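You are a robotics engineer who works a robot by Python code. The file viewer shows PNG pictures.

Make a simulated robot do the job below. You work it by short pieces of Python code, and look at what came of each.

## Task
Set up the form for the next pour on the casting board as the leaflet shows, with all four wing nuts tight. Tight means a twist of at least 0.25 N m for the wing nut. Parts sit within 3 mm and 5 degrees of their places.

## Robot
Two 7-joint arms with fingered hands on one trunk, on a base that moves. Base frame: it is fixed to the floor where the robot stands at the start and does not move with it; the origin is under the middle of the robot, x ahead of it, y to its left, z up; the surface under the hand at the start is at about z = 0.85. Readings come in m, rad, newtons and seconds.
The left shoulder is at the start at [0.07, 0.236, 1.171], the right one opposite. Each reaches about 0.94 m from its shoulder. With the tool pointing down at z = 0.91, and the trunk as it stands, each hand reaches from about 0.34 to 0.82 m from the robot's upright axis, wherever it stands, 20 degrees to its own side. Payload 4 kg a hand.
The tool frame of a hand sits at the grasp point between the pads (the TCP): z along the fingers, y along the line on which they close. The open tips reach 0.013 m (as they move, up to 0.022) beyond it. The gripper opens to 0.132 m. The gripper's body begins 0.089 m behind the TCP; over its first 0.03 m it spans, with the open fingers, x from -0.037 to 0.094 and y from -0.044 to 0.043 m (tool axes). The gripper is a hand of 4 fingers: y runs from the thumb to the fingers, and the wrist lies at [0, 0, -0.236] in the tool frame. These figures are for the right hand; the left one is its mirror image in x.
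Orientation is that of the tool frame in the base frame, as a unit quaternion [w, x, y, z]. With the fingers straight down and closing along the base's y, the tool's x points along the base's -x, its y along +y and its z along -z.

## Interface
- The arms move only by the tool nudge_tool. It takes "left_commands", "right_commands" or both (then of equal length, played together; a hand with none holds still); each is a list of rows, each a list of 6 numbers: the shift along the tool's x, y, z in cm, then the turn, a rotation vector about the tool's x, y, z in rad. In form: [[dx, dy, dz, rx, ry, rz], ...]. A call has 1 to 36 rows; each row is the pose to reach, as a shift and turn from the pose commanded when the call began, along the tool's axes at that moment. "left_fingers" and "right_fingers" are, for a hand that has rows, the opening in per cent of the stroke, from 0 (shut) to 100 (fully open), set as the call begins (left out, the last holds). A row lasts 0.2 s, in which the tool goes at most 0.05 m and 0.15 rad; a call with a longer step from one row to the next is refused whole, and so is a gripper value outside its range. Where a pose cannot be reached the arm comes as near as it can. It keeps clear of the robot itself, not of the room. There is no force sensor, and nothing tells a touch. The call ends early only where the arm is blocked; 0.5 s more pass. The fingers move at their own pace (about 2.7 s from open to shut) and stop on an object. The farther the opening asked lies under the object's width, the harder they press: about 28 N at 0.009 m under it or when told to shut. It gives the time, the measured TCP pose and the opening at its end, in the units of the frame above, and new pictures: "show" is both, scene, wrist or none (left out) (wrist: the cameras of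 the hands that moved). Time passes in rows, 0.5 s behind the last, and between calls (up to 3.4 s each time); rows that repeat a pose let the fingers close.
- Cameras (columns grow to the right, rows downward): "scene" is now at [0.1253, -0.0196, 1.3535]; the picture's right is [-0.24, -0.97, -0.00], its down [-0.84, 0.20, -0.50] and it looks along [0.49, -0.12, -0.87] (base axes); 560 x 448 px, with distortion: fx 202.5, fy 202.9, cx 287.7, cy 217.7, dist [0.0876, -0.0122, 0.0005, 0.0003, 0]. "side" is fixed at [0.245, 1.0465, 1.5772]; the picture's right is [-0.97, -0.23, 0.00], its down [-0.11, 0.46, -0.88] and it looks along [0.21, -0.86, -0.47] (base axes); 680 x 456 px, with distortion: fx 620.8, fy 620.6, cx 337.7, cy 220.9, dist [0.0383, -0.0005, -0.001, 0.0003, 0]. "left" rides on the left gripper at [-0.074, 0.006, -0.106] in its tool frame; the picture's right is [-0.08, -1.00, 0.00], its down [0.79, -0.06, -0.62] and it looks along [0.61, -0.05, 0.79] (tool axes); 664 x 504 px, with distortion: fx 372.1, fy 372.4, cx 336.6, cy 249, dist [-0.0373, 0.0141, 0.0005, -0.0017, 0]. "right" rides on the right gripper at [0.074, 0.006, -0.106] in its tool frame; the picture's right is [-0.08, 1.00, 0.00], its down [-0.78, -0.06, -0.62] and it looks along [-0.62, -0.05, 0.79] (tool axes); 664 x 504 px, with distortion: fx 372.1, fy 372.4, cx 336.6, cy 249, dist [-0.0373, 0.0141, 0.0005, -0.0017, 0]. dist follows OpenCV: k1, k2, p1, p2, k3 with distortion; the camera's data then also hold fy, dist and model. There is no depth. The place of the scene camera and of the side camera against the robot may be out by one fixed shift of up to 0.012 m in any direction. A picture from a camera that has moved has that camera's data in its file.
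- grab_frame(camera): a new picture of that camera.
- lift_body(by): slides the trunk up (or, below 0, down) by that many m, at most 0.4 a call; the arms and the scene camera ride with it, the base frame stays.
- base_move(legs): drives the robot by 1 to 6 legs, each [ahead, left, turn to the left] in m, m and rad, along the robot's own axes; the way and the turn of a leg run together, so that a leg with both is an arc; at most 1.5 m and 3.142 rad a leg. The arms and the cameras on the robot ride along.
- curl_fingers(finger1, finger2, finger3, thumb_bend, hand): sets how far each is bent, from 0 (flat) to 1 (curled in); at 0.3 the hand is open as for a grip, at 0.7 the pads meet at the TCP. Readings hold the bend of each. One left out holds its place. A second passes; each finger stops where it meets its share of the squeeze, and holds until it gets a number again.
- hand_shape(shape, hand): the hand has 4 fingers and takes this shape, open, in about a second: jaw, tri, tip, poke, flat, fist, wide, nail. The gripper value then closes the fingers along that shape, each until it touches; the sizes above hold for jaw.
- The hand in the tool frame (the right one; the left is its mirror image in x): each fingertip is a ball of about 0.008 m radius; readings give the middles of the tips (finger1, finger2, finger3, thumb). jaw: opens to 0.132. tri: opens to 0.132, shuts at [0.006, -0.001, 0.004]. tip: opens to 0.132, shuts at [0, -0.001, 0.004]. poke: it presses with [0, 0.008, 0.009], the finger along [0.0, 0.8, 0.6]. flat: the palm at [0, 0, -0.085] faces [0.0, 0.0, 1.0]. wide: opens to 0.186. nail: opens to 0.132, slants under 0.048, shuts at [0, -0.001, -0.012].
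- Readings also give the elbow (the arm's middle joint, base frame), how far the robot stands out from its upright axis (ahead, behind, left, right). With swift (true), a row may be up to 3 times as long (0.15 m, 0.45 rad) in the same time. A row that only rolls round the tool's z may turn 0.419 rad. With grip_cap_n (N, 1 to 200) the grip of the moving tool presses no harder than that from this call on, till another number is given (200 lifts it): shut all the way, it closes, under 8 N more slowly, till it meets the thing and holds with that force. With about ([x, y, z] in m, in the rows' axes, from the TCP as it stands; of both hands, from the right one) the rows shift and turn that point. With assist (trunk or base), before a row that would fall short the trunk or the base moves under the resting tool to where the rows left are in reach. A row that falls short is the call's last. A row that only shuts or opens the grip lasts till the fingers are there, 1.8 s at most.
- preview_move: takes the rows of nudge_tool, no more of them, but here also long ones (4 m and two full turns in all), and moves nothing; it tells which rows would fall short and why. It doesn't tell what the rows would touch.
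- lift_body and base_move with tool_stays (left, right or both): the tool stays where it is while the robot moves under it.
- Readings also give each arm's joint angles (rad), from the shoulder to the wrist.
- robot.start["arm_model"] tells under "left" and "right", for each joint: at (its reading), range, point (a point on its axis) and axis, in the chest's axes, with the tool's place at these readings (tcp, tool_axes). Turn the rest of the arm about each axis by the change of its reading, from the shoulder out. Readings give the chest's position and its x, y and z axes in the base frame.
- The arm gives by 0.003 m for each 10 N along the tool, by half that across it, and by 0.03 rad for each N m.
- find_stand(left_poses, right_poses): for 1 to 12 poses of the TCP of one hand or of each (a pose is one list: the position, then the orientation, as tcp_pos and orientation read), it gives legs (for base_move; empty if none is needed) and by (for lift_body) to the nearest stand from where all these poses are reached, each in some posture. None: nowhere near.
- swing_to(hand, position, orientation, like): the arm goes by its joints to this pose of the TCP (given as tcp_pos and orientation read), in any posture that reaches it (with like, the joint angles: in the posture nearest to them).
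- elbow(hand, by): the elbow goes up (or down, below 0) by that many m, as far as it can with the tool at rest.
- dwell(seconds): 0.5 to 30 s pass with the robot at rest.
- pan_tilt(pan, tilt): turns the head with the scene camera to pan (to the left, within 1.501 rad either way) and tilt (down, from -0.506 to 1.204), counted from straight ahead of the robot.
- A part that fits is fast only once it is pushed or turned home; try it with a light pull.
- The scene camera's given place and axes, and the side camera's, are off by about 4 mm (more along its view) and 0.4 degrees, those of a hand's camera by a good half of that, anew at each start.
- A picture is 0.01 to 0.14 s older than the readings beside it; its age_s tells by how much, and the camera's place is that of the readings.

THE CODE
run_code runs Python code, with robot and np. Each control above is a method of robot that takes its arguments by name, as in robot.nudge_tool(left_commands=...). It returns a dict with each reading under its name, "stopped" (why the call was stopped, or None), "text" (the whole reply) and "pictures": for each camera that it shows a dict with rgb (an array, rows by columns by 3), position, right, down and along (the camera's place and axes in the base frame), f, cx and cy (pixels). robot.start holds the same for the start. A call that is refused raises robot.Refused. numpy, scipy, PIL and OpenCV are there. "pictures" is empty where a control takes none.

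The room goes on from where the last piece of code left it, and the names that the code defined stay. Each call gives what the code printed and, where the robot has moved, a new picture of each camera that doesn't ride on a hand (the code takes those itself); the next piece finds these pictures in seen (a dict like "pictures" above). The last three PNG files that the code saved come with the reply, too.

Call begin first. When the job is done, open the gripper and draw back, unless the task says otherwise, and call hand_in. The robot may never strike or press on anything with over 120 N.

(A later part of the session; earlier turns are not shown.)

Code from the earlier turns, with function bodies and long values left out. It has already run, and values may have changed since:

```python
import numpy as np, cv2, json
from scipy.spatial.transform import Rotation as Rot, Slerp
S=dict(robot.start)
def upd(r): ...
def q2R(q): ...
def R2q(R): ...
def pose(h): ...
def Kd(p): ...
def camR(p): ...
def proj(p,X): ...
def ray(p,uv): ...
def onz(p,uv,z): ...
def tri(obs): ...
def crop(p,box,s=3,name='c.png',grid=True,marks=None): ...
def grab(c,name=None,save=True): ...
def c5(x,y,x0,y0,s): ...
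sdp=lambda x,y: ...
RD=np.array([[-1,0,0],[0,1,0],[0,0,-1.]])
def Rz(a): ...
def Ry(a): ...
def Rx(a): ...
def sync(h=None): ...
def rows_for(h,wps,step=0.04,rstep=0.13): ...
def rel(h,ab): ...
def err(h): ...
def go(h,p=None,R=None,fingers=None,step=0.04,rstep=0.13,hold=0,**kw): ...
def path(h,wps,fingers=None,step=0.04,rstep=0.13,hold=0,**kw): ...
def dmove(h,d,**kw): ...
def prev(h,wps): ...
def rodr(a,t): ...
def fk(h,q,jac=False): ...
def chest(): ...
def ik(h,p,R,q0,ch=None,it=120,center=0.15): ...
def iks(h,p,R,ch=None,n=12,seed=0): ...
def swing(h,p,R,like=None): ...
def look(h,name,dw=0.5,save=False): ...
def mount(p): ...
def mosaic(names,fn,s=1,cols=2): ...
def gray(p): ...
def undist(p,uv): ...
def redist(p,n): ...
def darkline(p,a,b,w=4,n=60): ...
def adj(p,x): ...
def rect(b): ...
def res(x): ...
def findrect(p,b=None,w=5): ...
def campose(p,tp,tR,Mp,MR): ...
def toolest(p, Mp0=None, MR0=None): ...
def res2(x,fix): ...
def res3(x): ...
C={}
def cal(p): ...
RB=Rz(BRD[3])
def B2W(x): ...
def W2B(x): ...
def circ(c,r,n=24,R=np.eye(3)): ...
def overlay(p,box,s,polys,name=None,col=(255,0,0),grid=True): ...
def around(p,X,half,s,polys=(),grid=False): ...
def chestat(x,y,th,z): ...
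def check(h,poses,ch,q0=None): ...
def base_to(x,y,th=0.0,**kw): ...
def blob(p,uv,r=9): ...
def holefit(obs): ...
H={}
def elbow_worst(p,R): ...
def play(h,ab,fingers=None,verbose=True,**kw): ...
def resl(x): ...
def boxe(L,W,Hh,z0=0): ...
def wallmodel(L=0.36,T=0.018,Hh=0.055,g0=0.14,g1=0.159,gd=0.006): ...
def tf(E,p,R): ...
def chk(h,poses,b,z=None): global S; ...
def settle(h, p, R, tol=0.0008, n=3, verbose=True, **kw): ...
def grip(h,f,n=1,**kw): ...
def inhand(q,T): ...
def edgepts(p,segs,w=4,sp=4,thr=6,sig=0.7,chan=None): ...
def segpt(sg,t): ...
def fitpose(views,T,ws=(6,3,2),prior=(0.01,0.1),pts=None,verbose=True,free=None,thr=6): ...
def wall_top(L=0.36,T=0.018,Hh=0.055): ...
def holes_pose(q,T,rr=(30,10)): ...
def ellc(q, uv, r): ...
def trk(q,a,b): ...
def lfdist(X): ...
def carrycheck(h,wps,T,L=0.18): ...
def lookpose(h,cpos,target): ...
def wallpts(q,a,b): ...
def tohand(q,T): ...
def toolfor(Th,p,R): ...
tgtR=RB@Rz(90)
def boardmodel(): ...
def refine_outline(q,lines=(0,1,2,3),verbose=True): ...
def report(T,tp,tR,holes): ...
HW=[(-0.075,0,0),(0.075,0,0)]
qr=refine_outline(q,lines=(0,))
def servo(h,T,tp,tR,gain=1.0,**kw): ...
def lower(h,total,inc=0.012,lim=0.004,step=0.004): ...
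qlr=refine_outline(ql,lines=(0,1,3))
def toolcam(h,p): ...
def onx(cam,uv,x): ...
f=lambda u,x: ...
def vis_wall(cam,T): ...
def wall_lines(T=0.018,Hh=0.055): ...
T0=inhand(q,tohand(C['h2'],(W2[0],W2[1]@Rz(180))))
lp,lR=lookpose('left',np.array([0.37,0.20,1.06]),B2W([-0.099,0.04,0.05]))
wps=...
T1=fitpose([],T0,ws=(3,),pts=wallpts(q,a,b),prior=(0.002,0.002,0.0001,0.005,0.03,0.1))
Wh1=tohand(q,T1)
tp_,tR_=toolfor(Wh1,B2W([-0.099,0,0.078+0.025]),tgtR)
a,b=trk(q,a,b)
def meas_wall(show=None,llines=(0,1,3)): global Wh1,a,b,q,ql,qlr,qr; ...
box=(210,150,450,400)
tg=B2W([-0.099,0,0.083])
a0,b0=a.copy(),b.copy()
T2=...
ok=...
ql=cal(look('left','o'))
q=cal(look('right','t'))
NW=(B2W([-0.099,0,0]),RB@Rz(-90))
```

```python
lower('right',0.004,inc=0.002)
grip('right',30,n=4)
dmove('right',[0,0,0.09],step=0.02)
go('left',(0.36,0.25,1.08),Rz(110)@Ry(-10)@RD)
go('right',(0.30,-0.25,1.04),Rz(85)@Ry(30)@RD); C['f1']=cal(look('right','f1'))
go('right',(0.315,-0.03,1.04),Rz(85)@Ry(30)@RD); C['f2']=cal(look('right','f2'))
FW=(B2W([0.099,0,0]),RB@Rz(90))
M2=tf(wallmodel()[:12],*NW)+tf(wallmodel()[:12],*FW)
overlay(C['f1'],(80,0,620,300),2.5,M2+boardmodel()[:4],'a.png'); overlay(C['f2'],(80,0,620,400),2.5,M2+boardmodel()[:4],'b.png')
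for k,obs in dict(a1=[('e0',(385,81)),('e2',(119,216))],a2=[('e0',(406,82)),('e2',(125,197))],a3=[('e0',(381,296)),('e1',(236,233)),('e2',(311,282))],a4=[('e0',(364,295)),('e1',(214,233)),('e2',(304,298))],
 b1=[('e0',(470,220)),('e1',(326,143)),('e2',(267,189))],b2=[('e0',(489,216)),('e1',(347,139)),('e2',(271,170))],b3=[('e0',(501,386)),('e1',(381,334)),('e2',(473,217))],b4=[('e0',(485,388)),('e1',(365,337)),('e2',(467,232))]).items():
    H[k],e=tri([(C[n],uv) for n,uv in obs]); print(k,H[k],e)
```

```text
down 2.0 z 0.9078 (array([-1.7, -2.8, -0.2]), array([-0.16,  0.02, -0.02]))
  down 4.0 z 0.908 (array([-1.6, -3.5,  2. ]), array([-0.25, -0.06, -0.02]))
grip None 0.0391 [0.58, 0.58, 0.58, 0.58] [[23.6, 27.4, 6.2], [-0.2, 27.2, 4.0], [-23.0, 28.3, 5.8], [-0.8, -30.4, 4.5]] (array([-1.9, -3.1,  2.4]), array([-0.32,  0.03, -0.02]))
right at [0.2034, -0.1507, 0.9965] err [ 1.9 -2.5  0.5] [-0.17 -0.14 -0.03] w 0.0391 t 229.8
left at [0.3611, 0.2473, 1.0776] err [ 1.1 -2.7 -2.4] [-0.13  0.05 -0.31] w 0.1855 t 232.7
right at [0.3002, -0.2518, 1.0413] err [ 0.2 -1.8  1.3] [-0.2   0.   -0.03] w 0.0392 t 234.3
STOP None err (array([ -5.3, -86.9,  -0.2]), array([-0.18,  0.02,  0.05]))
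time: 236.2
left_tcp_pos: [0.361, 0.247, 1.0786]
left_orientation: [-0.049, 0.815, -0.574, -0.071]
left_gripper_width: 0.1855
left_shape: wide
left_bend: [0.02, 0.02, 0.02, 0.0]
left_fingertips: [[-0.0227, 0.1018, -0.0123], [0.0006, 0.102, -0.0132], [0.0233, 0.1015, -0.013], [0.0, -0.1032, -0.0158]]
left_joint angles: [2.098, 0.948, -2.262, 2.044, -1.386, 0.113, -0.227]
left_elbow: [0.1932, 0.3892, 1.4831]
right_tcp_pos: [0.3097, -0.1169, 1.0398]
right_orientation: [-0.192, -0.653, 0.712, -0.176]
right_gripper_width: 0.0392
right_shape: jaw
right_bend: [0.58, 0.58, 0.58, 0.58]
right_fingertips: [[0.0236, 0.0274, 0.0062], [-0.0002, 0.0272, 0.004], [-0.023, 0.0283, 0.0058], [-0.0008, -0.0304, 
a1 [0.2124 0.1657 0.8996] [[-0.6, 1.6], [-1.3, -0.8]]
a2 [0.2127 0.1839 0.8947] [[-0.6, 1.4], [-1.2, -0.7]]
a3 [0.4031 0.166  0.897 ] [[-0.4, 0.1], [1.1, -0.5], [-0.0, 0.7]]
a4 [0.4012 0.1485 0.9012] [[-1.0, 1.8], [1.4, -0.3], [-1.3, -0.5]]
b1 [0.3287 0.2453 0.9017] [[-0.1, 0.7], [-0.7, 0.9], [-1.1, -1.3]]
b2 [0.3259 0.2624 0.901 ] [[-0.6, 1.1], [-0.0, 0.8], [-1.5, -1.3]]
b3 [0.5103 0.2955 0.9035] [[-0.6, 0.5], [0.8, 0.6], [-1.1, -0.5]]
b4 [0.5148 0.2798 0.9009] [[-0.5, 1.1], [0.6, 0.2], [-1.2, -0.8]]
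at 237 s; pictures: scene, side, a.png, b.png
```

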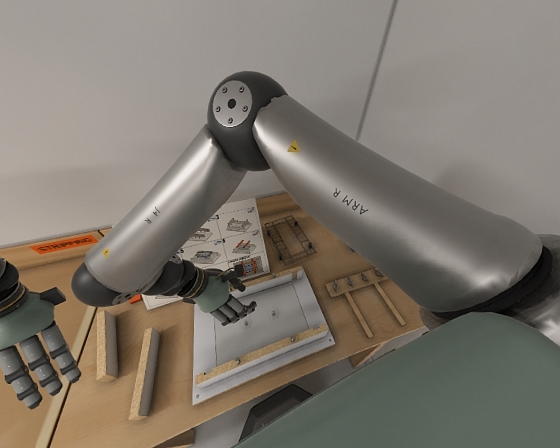

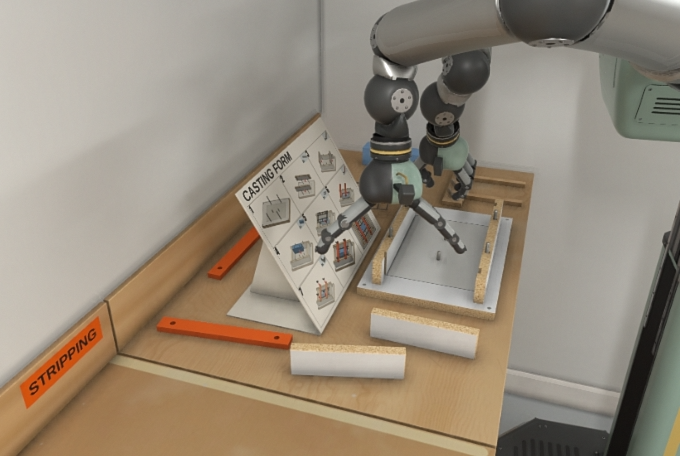

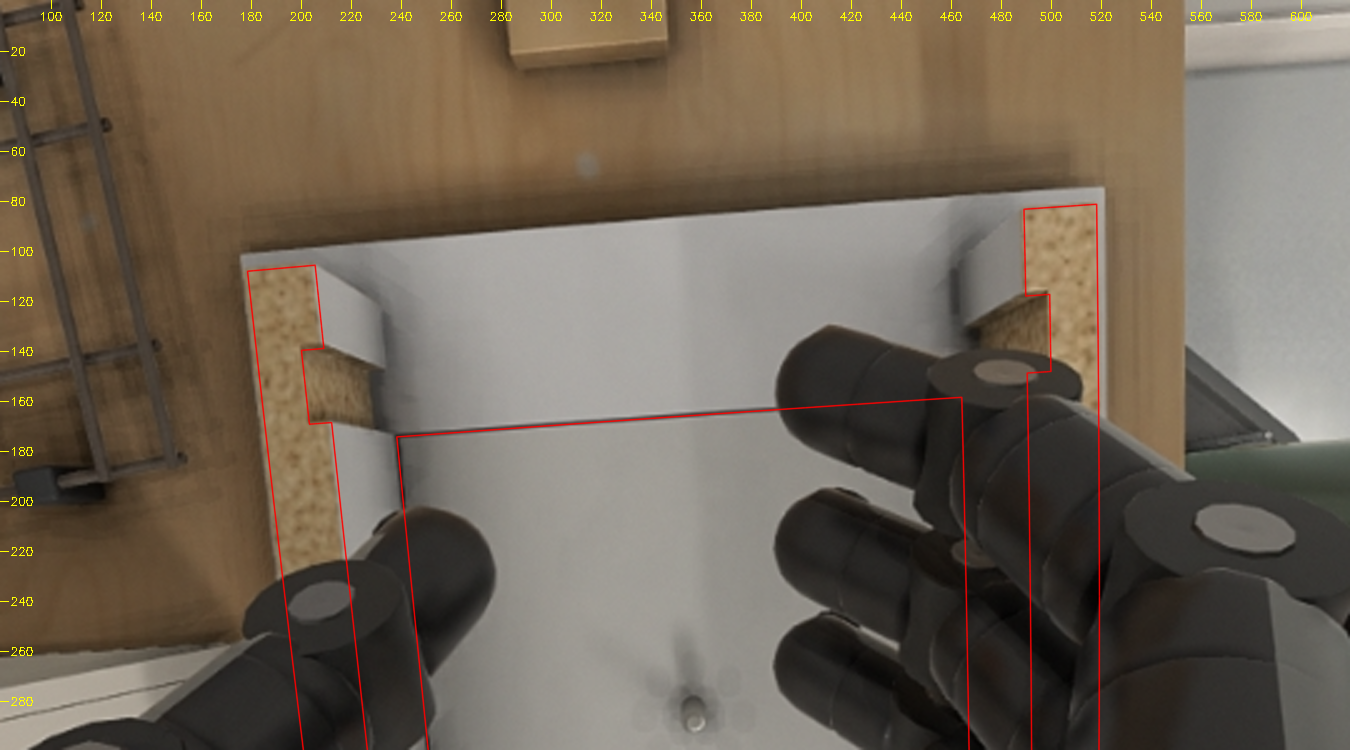

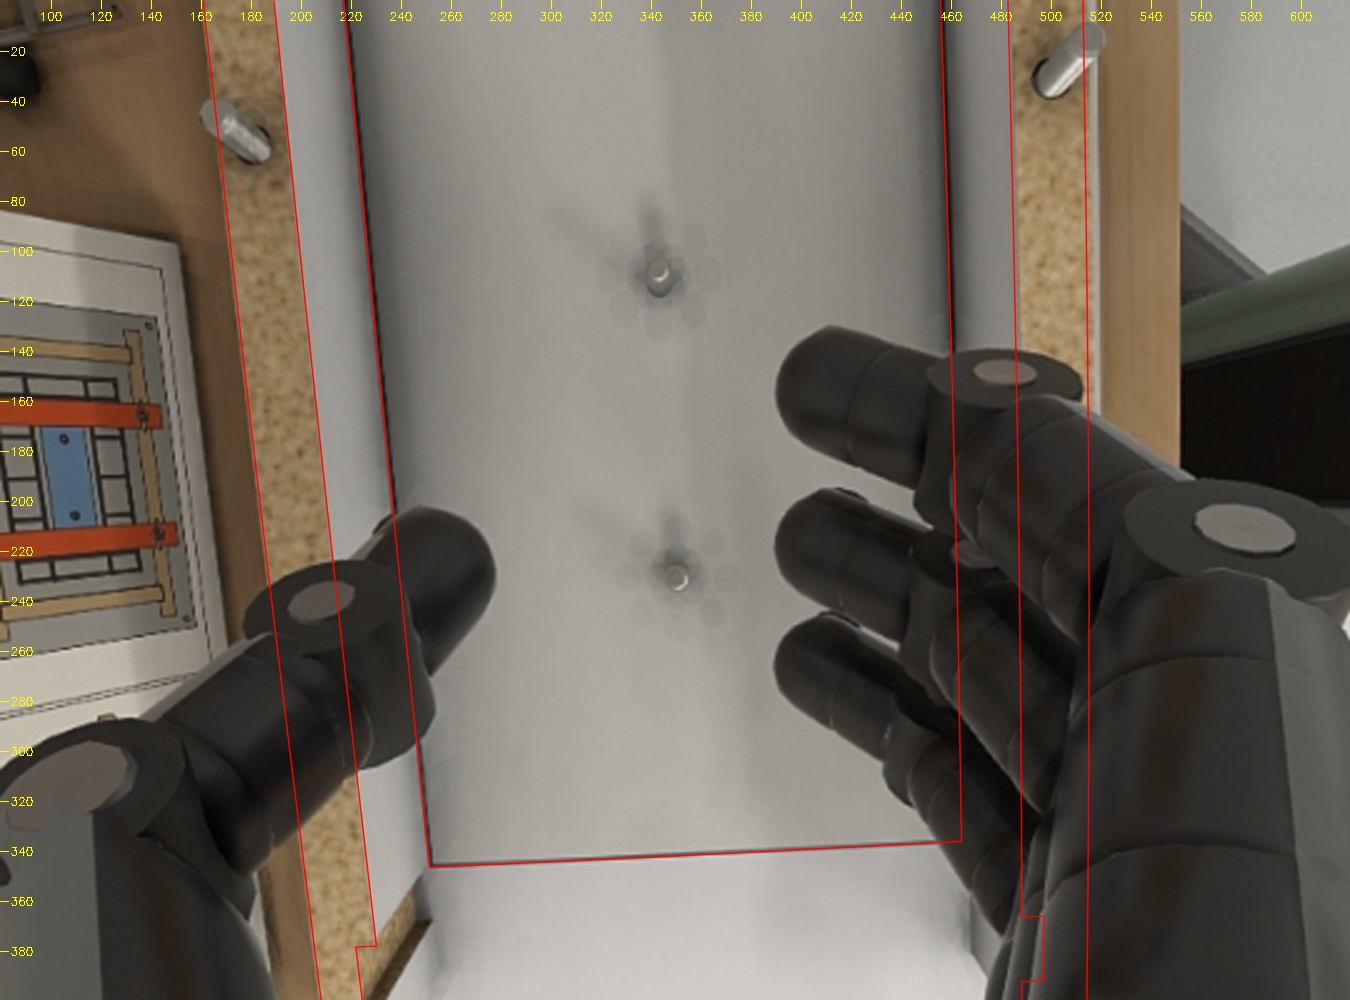

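```python
print(err('right'))
go('right',(0.32,-0.30,1.06),Rz(85)@RD)
def vis_box(cam,T,L,W,Hh,trim=0.002,top_only=False):
    c=T[1].T@(cam['position']-T[0]); a,b=L/2,W/2; E=[]
    for s in(-1,1):
        E+=[[[-a+trim,s*b,Hh],[a-trim,s*b,Hh]],[[s*a,-b+trim,Hh],[s*a,b-trim,Hh]]]
    if not top_only:
        fx=np.sign(c[0]) if abs(c[0])>a+0.015 else 0; fy=np.sign(c[1]) if abs(c[1])>b+0.015 else 0
        if fx: E+=[[[fx*a,-b+trim,0],[fx*a,b-trim,0]]]
        if fy: E+=[[[-a+trim,fy*b,0],[a-trim,fy*b,0]]]
        for sx in(-1,1):
            for sy in(-1,1):
                if sx==fx or sy==fy: E+=[[[sx*a,sy*b,trim],[sx*a,sy*b,Hh-trim]]]
    return [np.array(e,float) for e in E]
EA=(np.array([0.3075,0.166,0.85]),Rz(-5.3)); EB=(np.array([0.42,0.271,0.85]),Rz(10.6))
for nm,T,vs_ in (('A',EA,['e0','e2']),('B',EB,['e0','e1','e2'])):
    for L,Hh in ((0.191,0.055),(0.19,0.055),(0.192,0.055),(0.191,0.053)):
        T_=fitpose([(C[n],vis_box(C[n],T,L,0.018,Hh)) for n in vs_],T,prior=(0.01,0.01,0.0005,0.002,0.002,0.1),ws=(4,2,2))
        if L==0.191 and Hh==0.055:
            if nm=='A': EA_=T_
            else: EB_=T_
EA,EB=EA_,EB_
for T in(EA,EB): print(T[0],Rot.from_matrix(T[1]).as_euler('ZYX',degrees=True))
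E=tf(boxe(0.191,0.018,0.055),*EA)+tf(boxe(0.191,0.018,0.055),*EB)
overlay(C['e2'],(100,140,490,320),3.4,E,'a.png'); overlay(C['e0'],(340,60,520,400),3.4,E,'b.png')
```

```text
(array([-1.2,  0.2, -0.8]), array([0., 0., 0.]))
right at [0.3185, -0.3034, 1.0595] err [-1.5 -3.4 -0.5] [ 0.24 -0.09  0.06] w 0.0392 t 239.0
fit n 300 med 0.19 d [-0.3 -1.2 -2.7] [-0.97 -0.04  0.03] sd [0.15 0.09 0.1 ] [0.1  0.08 0.04]
fit n 300 med 0.22 d [ 1.  -1.3 -2.7] [-0.98 -0.04  0.03] sd [0.22 0.09 0.1 ] [0.1  0.08 0.04]
fit n 297 med 0.21 d [-0.3 -1.3 -2.7] [-1.   -0.02  0.03] sd [0.28 0.09 0.1 ] [0.1  0.08 0.04]
fit n 299 med 0.12 d [-0.3 -1.1 -1.1] [-0.8  -0.02  0.04] sd [0.15 0.07 0.09] [0.08 0.08 0.04]
fit n 383 med 0.21 d [-0.2 -1.2 -2.2] [-0.26  0.02 -0.06] sd [0.18 0.07 0.11] [0.08 0.08 0.03]
fit n 382 med 0.22 d [-0.2 -1.2 -2.2] [-0.27  0.01 -0.05] sd [0.17 0.07 0.11] [0.08 0.08 0.03]
fit n 380 med 0.22 d [-0.  -1.2 -2.2] [-0.28  0.04 -0.05] sd [0.21 0.07 0.11] [0.08 0.09 0.03]
fit n 389 med 0.26 d [-0.1 -1.1 -0.6] [-0.18  0.05 -0.06] sd [0.17 0.07 0.12] [0.09 0.09 0.03]
[0.3071 0.1648 0.8473] [-5.272  -0.0431 -0.9682]
[0.4201 0.2698 0.8478] [10.5422  0.0195 -0.2586]
at 239 s; pictures: scene, side, a.png, b.png
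```

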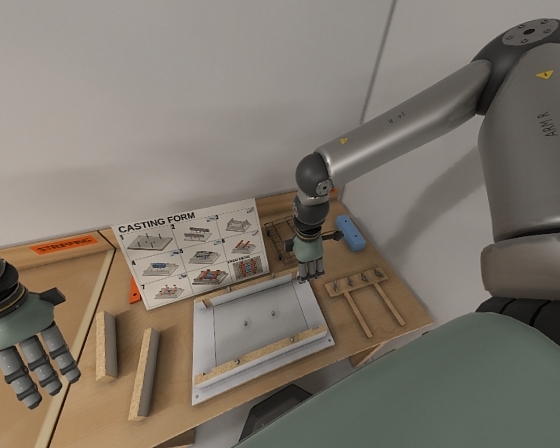

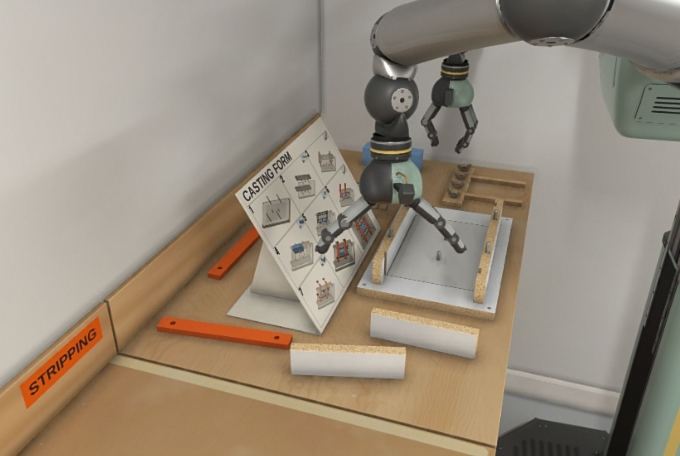

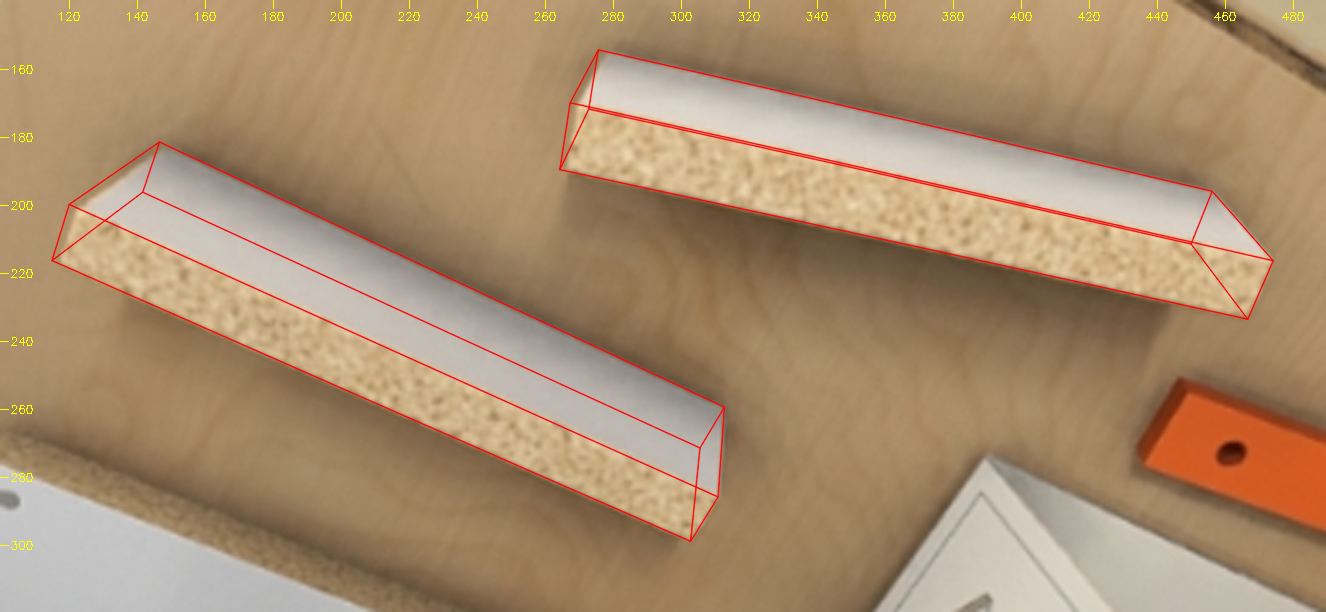

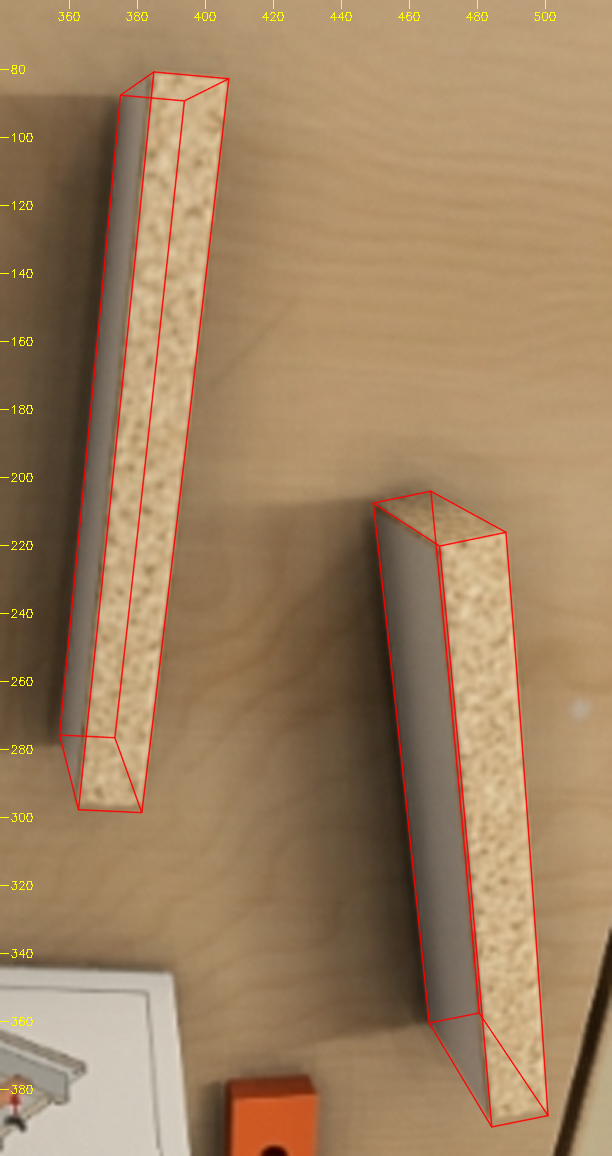

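```python
upd(robot.hand_shape(shape='jaw',hand='left'))
EB=(np.r_[EB[0][:2],0.85],Rz(10.54)); EA=(np.r_[EA[0][:2],0.85],Rz(-5.27))
gR=EB[1]@Rz(180)@RD; gp=EB[0]+[0,0,0.037]+gR@[0,0.001,0]
prev('left',[(gp+[0,0,0.1],gR),(gp,gR),(B2W([0,0.1495,0.13]),RB@Rz(180)@RD),(B2W([0,0.1495,0.037]),RB@Rz(180)@RD)])
path('left',[(gp+[0,0,0.12],gR),(gp+[0,0,0.05],gR)],fingers=26,hold=2)
q=settle('left',gp+[0,0,0.05],gR,tol=0.0012,n=2); C['k1']=q
print(S['left_fingertips'],S['left_gripper_width'])
overlay(q,(0,0,664,504),2,tf(boxe(0.191,0.018,0.054),*EB),'a.png')
```

```text
every row is in reach
left fingertips at the last pose, as now bent (base frame): [[0.285, -0.072, 0.9], [0.308, -0.074, 0.9], [0.331, -0.076, 0.9], [0.322, 0.079, 0.903]]
left at [0.4216, 0.2668, 0.9351] err [ 1.3 -2.  -1.9] [-0.11 -0.01  0.01] w 0.0356 t 243.7
 settle [-1.9  1.7  1.3] [ 0.21 -0.03  0.08]
 settle [-0.8  1.1 -0.7] [ 0.11 -0.06  0.04]
 settle [ 1.2 -0.7  0.3] [-0.28 -0.05  0.07]
[[-0.0233, 0.0254, 0.0044], [0.0009, 0.025, 0.0055], [0.0228, 0.0254, 0.0055], [0.0002, -0.0271, 0.0034]] 0.0356
at 246 s; pictures: scene, side, a.png
```

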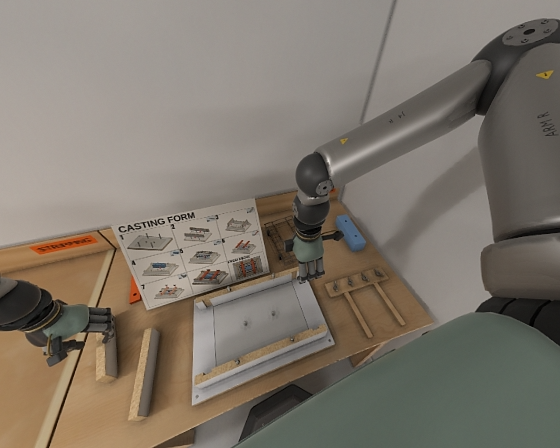

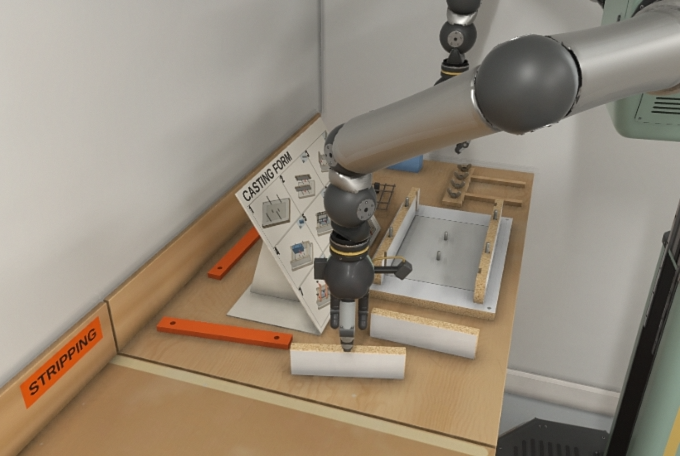

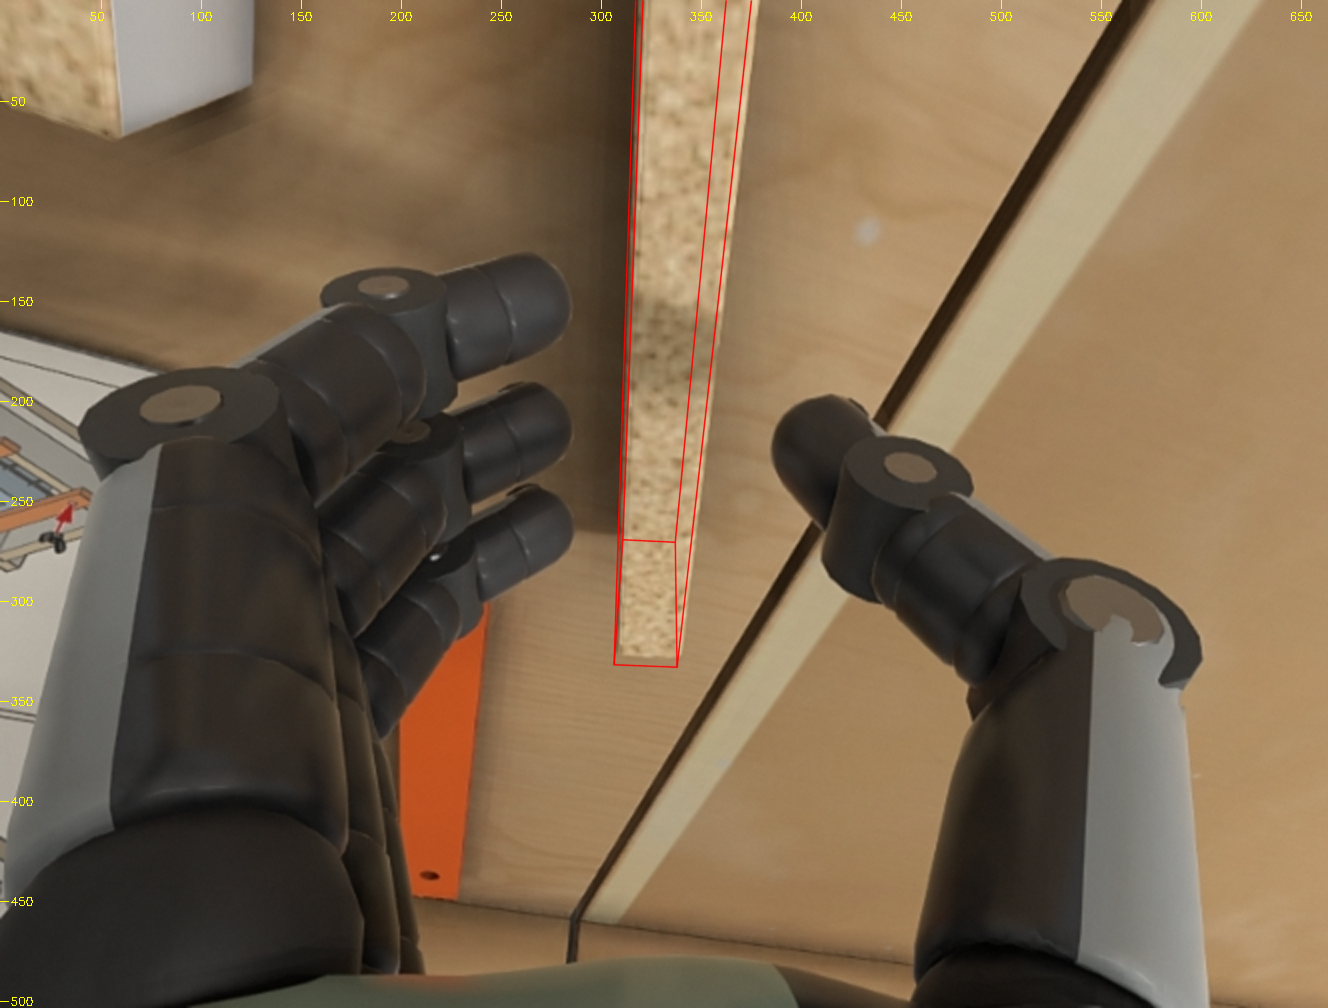

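```python
dmove('left',gR@[0,-0.001,0]+[0,0,-0.025],step=0.012); dmove('left',[0,0,-0.027],step=0.008)
grip('left',0,n=2); q=C['k2']=cal(look('left','k2'))
dmove('left',[0,0,0.01],step=0.004); q=C['k3']=cal(look('left','k3'))
mosaic([crop(C[n],(240,0,420,504),2,None) for n in('k2','k3')],'a.png')
print(S['left_gripper_width'])
Eh=tohand(C['k2'],(EB[0]+gR@[0,-0.001,0],EB[1]))
rp,rR=lookpose('right',np.array([0.285,-0.22,1.07]),B2W([0,0.1495,0.05])); print(rp); prev('right',[(rp,rR)])
```

```text
left at [0.4182, 0.2709, 0.9114] err [ 0.4 -1.2 -1.1] [ 0.08  0.1  -0.08] w 0.0356 t 247.1
left at [0.4179, 0.2701, 0.8869] err [ 0.1 -2.   1.4] [ 0.08  0.1  -0.08] w 0.0356 t 248.4
grip None 0.0165 [0.65, 0.65, 0.65, 0.66] [[-23.4, 15.5, 4.1], [1.0, 15.7, 4.4], [22.5, 15.8, 5.7], [-0.7, -13.9, 3.1]] (array([-0.1, -1.9,  0.9]), array([ 0.08,  0.1 , -0.08]))
left at [0.4187, 0.2696, 0.8965] err [ 0.9 -2.5  1. ] [ 0.08  0.1  -0.08] w 0.0165 t 251.9
0.0165
[ 0.2983 -0.1185  0.9939]
every row is in reach
right fingertips at the last pose, as now bent (base frame): [[0.269, -0.138, 0.981], [0.271, -0.117, 0.989], [0.271, -0.095, 0.995], [0.327, -0.121, 0.99]]
at 252 s; pictures: scene, side, a.png
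```

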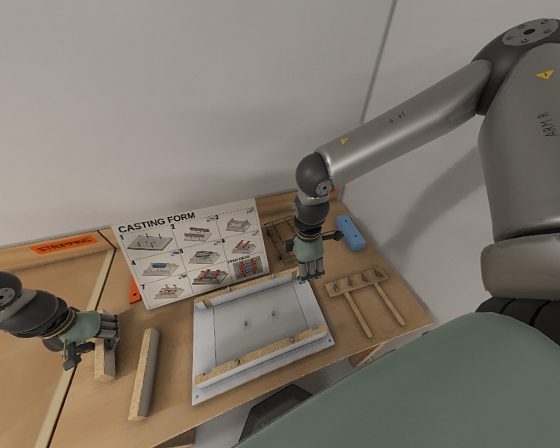

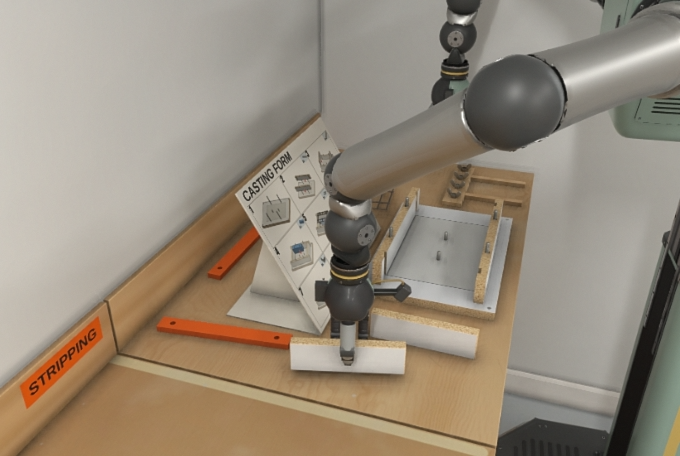

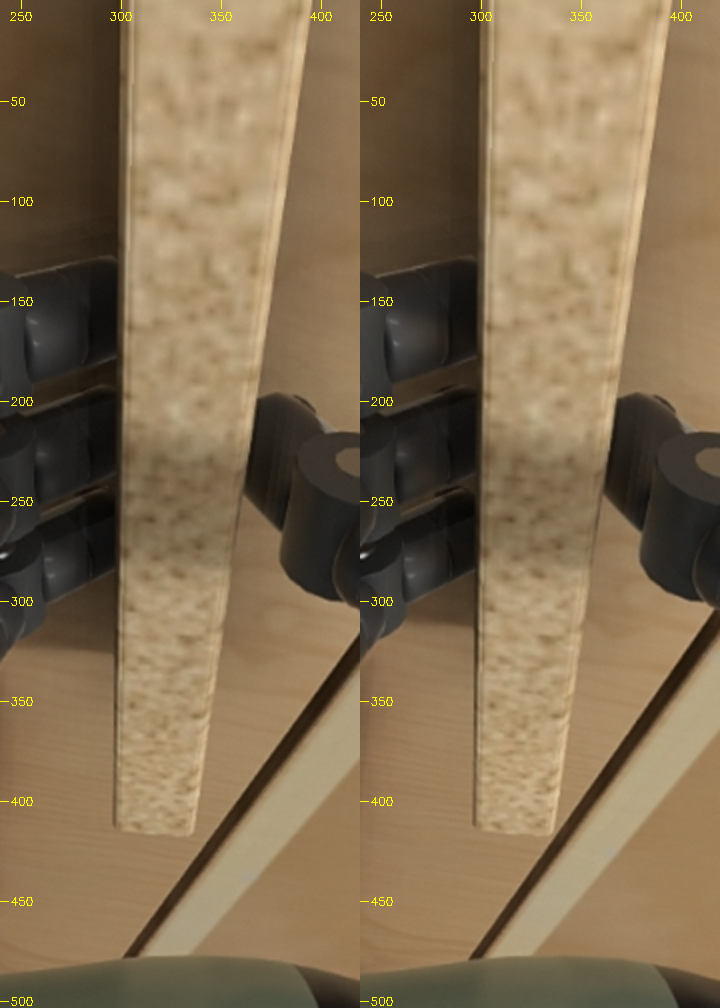

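```python
sp=B2W([0,0.1495,0.055+0.015]); sR=RB.copy()
tp_,tR_=toolfor(Eh,sp,sR); print(tp_)
path('left',[((0.42,0.27,1.0),gR),((0.34,0.20,1.0),tR_),(tp_+[0,0,0.025],tR_),(tp_,tR_)],step=0.025)
upd(robot.hand_shape(shape='wide',hand='right'))
rp,rR=lookpose('right',np.array([0.285,-0.24,1.08]),B2W([0,0.1495,0.05]))
go('right',rp,rR,step=0.03)
qo=cal(look('right','o',dw=1)); q=cal(look('left','t'))
E=tf(boxe(0.191,0.018,0.054),*inhand(q,Eh))
overlay(qo,(150,130,530,380),3.5,E+M2+boardmodel()[:4],'a.png'); overlay(q,(0,0,664,504),1.5,E+M2,'b.png')
```

```text
[0.3132 0.002  0.9741]
left at [0.3122, 0.0017, 0.9729] err [-1.  -0.3 -1.2] [0.06 0.08 0.19] w 0.0161 t 256.7
right at [0.2934, -0.1407, 1.0045] err [-3.8 -3.1 -0.4] [ 0.05  0.05 -0.24] w 0.1849 t 259.6
at 261 s; pictures: scene, side, a.png, b.png
```

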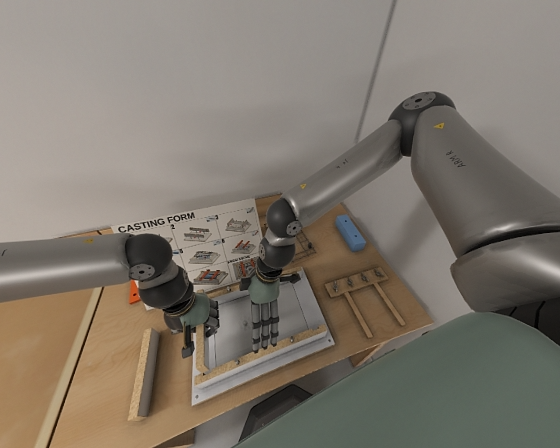

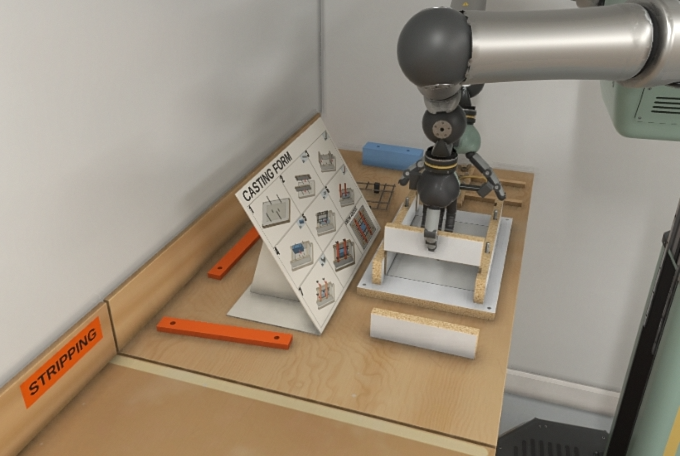

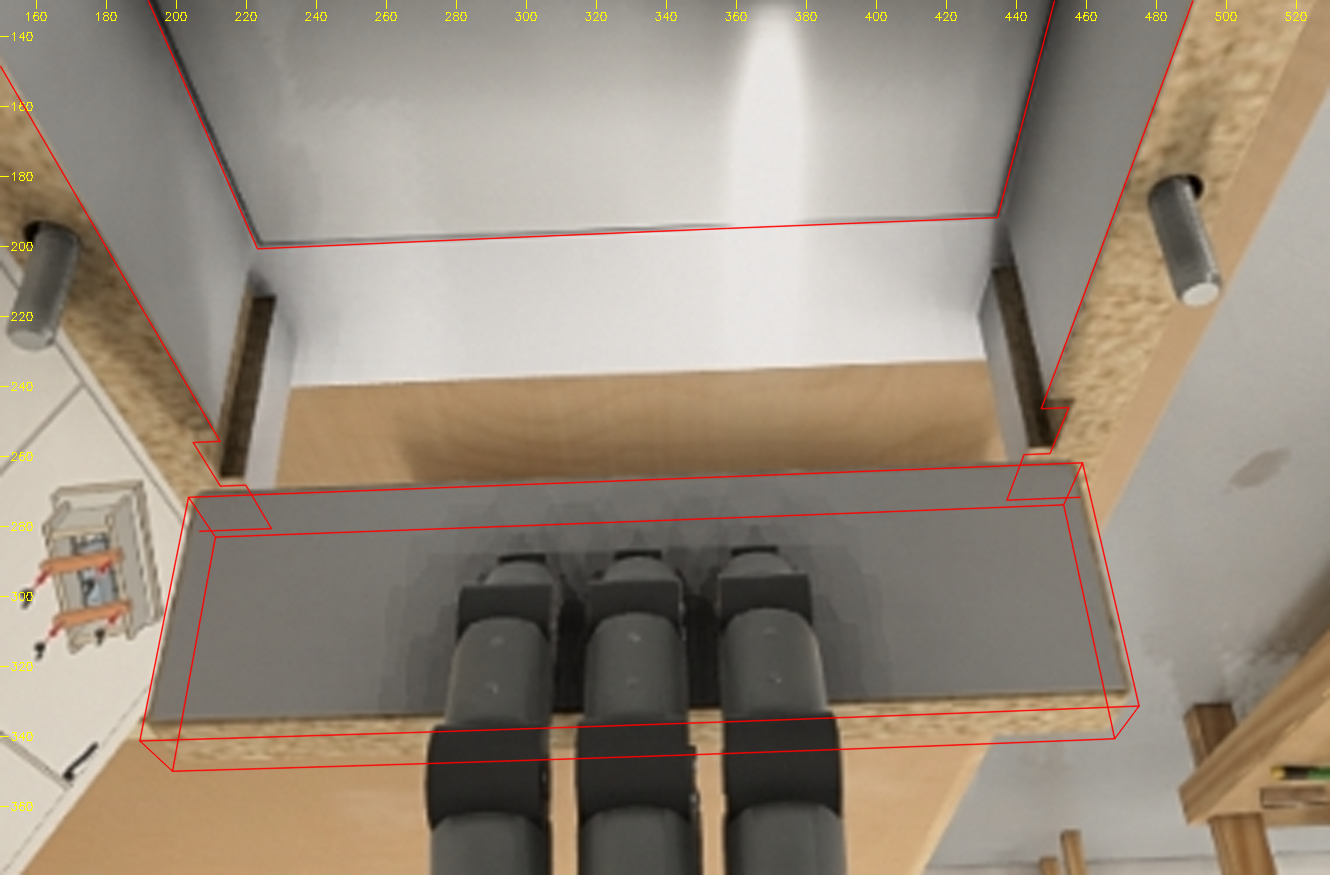

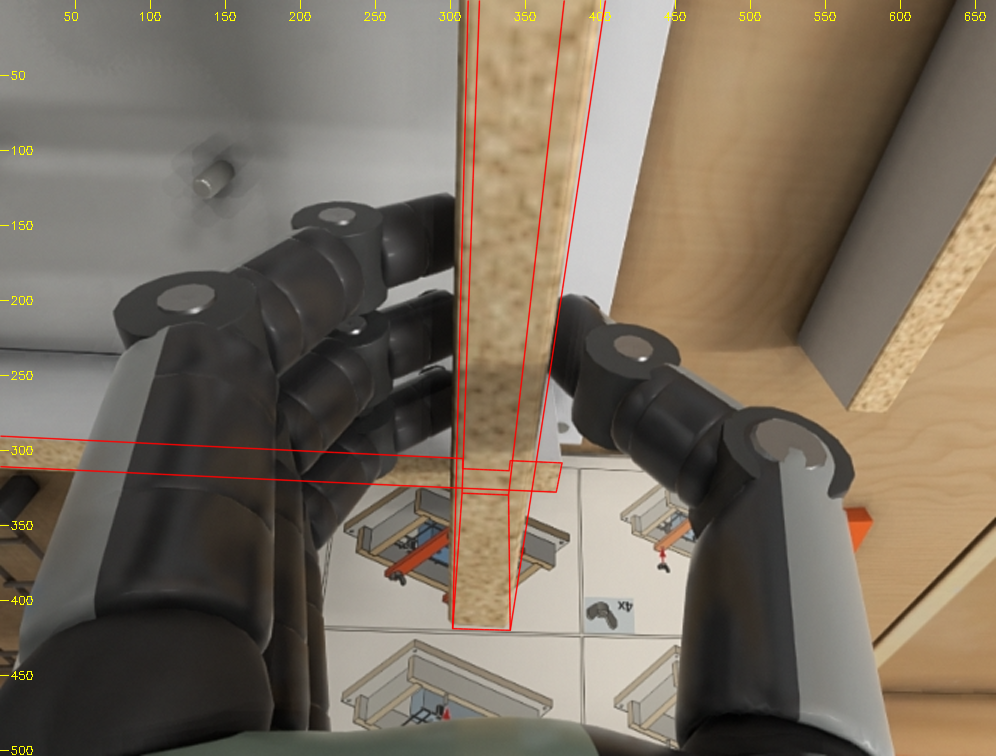

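```python
qor=refine_outline(qo,lines=(1,))
mosaic([overlay(qor,(180,230,260,360),7,M2,grid=True),overlay(qor,(410,225,490,355),7,M2)],'a.png')
mosaic([crop(q,(280,280,400,430),6,None),crop(q,(290,0,410,150),6,None)],'b.png')
```

```text
outline n 54 [0.02 0.54 0.06] [ 0.04 -0.01  0.06] 0.07
at 261 s; pictures: a.png, b.png
```

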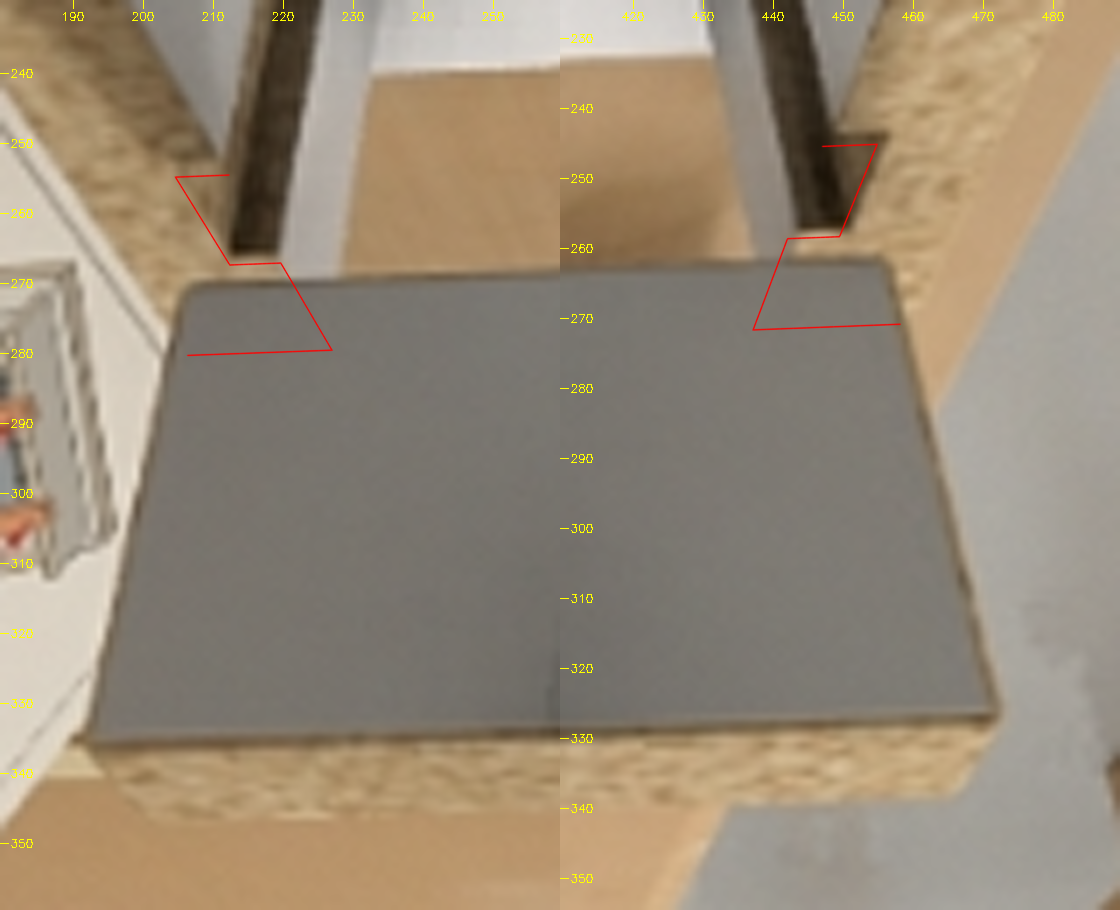

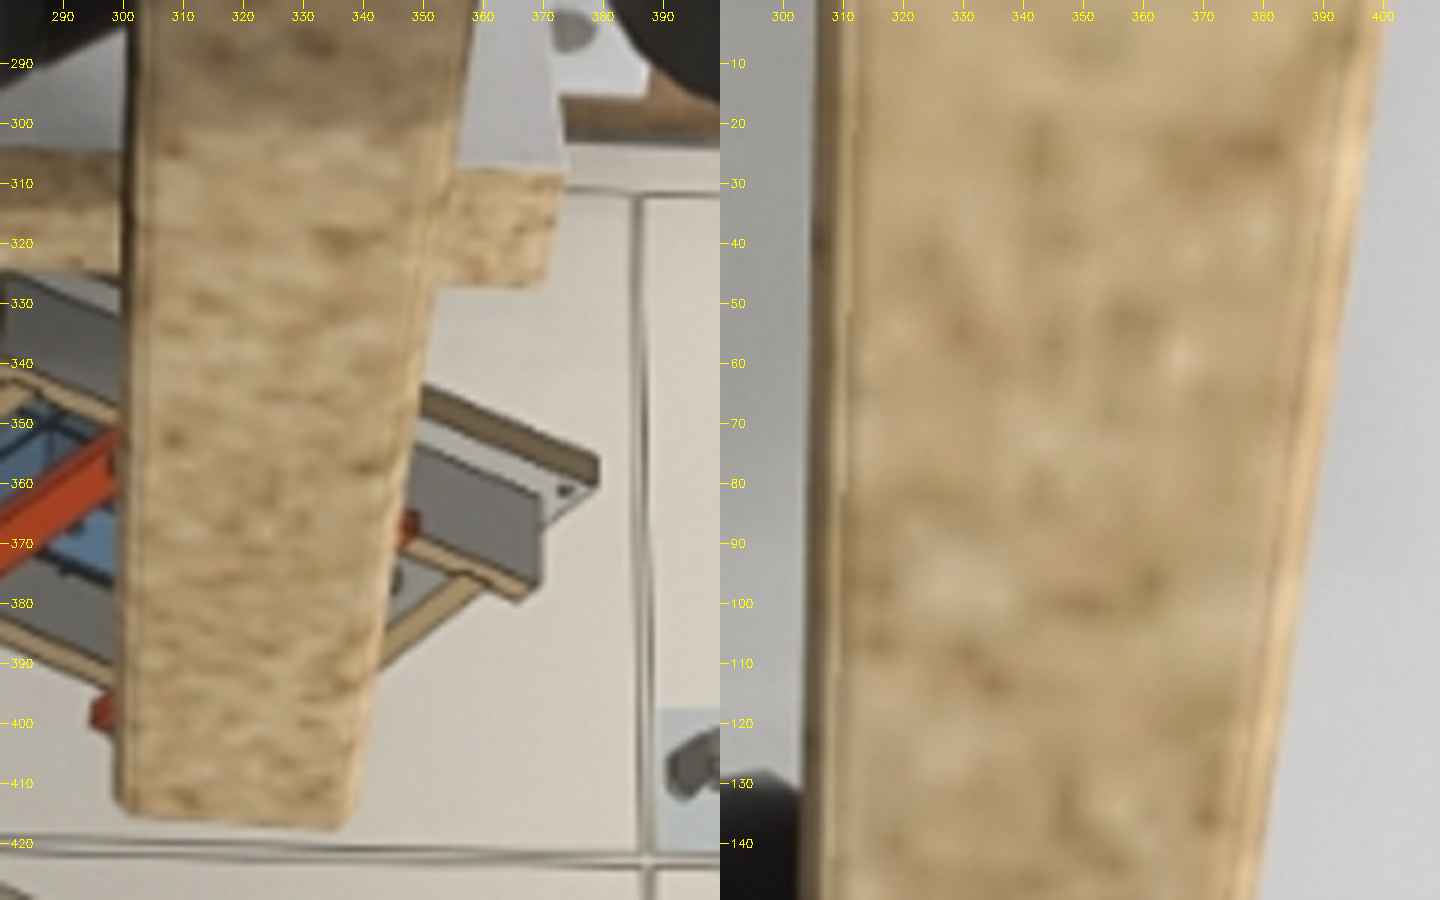

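```python
def sil(cam,T,A,B,out,r):
    c=T[1].T@(cam['position']-T[0]); A=np.array(A,float);B=np.array(B,float)
    n=np.cross(B-A,c-A); n/=np.linalg.norm(n); n*=np.sign(n@np.array(out,float)); return np.array([A+r*n,B+r*n])
def end_hold(cam,T,L,Hh,r=0.002):
    c=T[1].T@(cam['position']-T[0]); s=-np.sign(c[0]); b=0.009-r; z=Hh-r; a=L/2-r
    return [sil(cam,T,[-s*0.08,y*b,z],[s*(a-0.003),y*b,z],[0,y,0],r) for y in(-1,1)]+[sil(cam,T,[s*a,-b+0.001,z],[s*a,b-0.001,z],[s,0,1],r)]
def end_obs(cam,T,L,Hh,r=0.002):
    c=T[1].T@(cam['position']-T[0]); s=np.sign(c[1]); b=0.009-r; a=L/2-r
    E=[sil(cam,T,[-a+0.004,s*b,r],[a-0.004,s*b,r],[0,0,-1],r)]
    E+=[sil(cam,T,[x*a,s*b,0.006],[x*a,s*b,Hh-0.006],[x,0,0],r) for x in(-1,1)]
    E+=[sil(cam,T,[x*0.045,-s*b,Hh-r],[x*(a-0.004),-s*b,Hh-r],[0,0,1],r) for x in(-1,1)]
    return E
T=inhand(q,Eh)
for L in (0.189,0.19,0.191):
  for Hh in (0.053,0.054,0.055):
    print(L,Hh,end=' ')
    T1=fitpose([(qor,end_obs(qor,T,L,Hh)),(q,end_hold(q,T,L,Hh))],T,ws=(6,3,2))
    report(T1,sp,sR,[(-0.095,0,0),(0.095,0,0)])
```

```text
0.189 0.053 fit n 273 med 0.41 d [-0.4 -6.3  2.7] [-6.55  0.67 -0.09] sd [0.14 0.77 0.3 ] [0.88 0.09 0.03]
 centre err (board axes) mm [-1.08 -6.45  1.55] rot [-6.54  0.76  0.03]  holes [[-1.07, -6.44, 2.82], [-1.09, -6.47, 0.29]]
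0.189 0.054 fit n 275 med 0.21 d [-0.4 -5.5  2. ] [-5.5   0.52 -0.09] sd [0.14 0.5  0.19] [0.55 0.07 0.02]
 centre err (board axes) mm [-1.09 -5.62  0.82] rot [-5.48  0.62  0.04]  holes [[-1.08, -5.63, 1.85], [-1.09, -5.61, -0.21]]
0.189 0.055 fit n 281 med 0.13 d [-0.2 -2.7  0.7] [-2.43  0.3  -0.11] sd [0.11 0.3  0.11] [0.33 0.07 0.02]
 centre err (board axes) mm [-0.9  -2.91 -0.46] rot [-2.41  0.4   0.01]  holes [[-0.9, -2.92, 0.2], [-0.91, -2.91, -1.12]]
0.19 0.053 fit n 271 med 0.4 d [ 0.1 -6.7  2.8] [-7.02  0.73 -0.09] sd [0.17 0.59 0.24] [0.67 0.09 0.03]
 centre err (board axes) mm [-0.58 -6.88  1.67] rot [-7.01  0.83  0.04]  holes [[-0.57, -6.85, 3.04], [-0.59, -6.9, 0.31]]
0.19 0.054 fit n 273 med 0.23 d [-0.3 -5.3  1.9] [-5.28  0.55 -0.08] sd [0.18 0.5  0.19] [0.55 0.07 0.02]
 centre err (board axes) mm [-1.   -5.43  0.72] rot [-5.27  0.64  0.04]  holes [[-1.0, -5.45, 1.79], [-1.01, -5.4, -0.35]]
0.19 0.055 fit n 279 med 0.15 d [-0.2 -2.1  0.5] [-1.77  0.33 -0.11] sd [0.12 0.32 0.11] [0.35 0.07 0.02]
 centre err (board axes) mm [-0.95 -2.3  -0.68] rot [-1.75  0.43  0.01]  holes [[-0.95, -2.31, 0.05], [-0.95, -2.29, -1.4]]
0.191 0.053 fit n 271 med 0.36 d [ 0.7 -6.2  2.6] [-6.45  0.85 -0.08] sd [0.18 0.56 0.22] [0.64 0.08 0.03]
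 centre err (board axes) mm [ 0.02 -6.37  1.47] rot [-6.44  0.95  0.04]  holes [[0.03, -6.36, 3.04], [0.01, -6.39, -0.11]]
0.191 0.054 fit n 266 med 0.23 d [ 0.3 -4.7  1.7] [-4.71  0.61 -0.08] sd [0.16 0.48 0.18] [0.54 0.07 0.02]
 centre err (board axes) mm [-0.35 -4.91  0.5 ] rot [-4.69  0.71  0.04]  holes [[-0.35, -4.92, 1.68], [-0.36, -4.89, -0.69]]
0.191 0.055 fit n 268 med 0.15 d [ 0.2 -2.1  0.4] [-1.7   0.46 -0.1 ] sd [0.15 0.3  0.11] [0.33 0.06 0.02]
 centre err (board axes) mm [-0.54 -2.23 -0.77] rot [-1.68  0.56  0.02]  holes [[-0.54, -2.25, 0.16], [-0.54, -2.22, -1.7]]
at 261 s; pictures: none, as the robot has not moved
```

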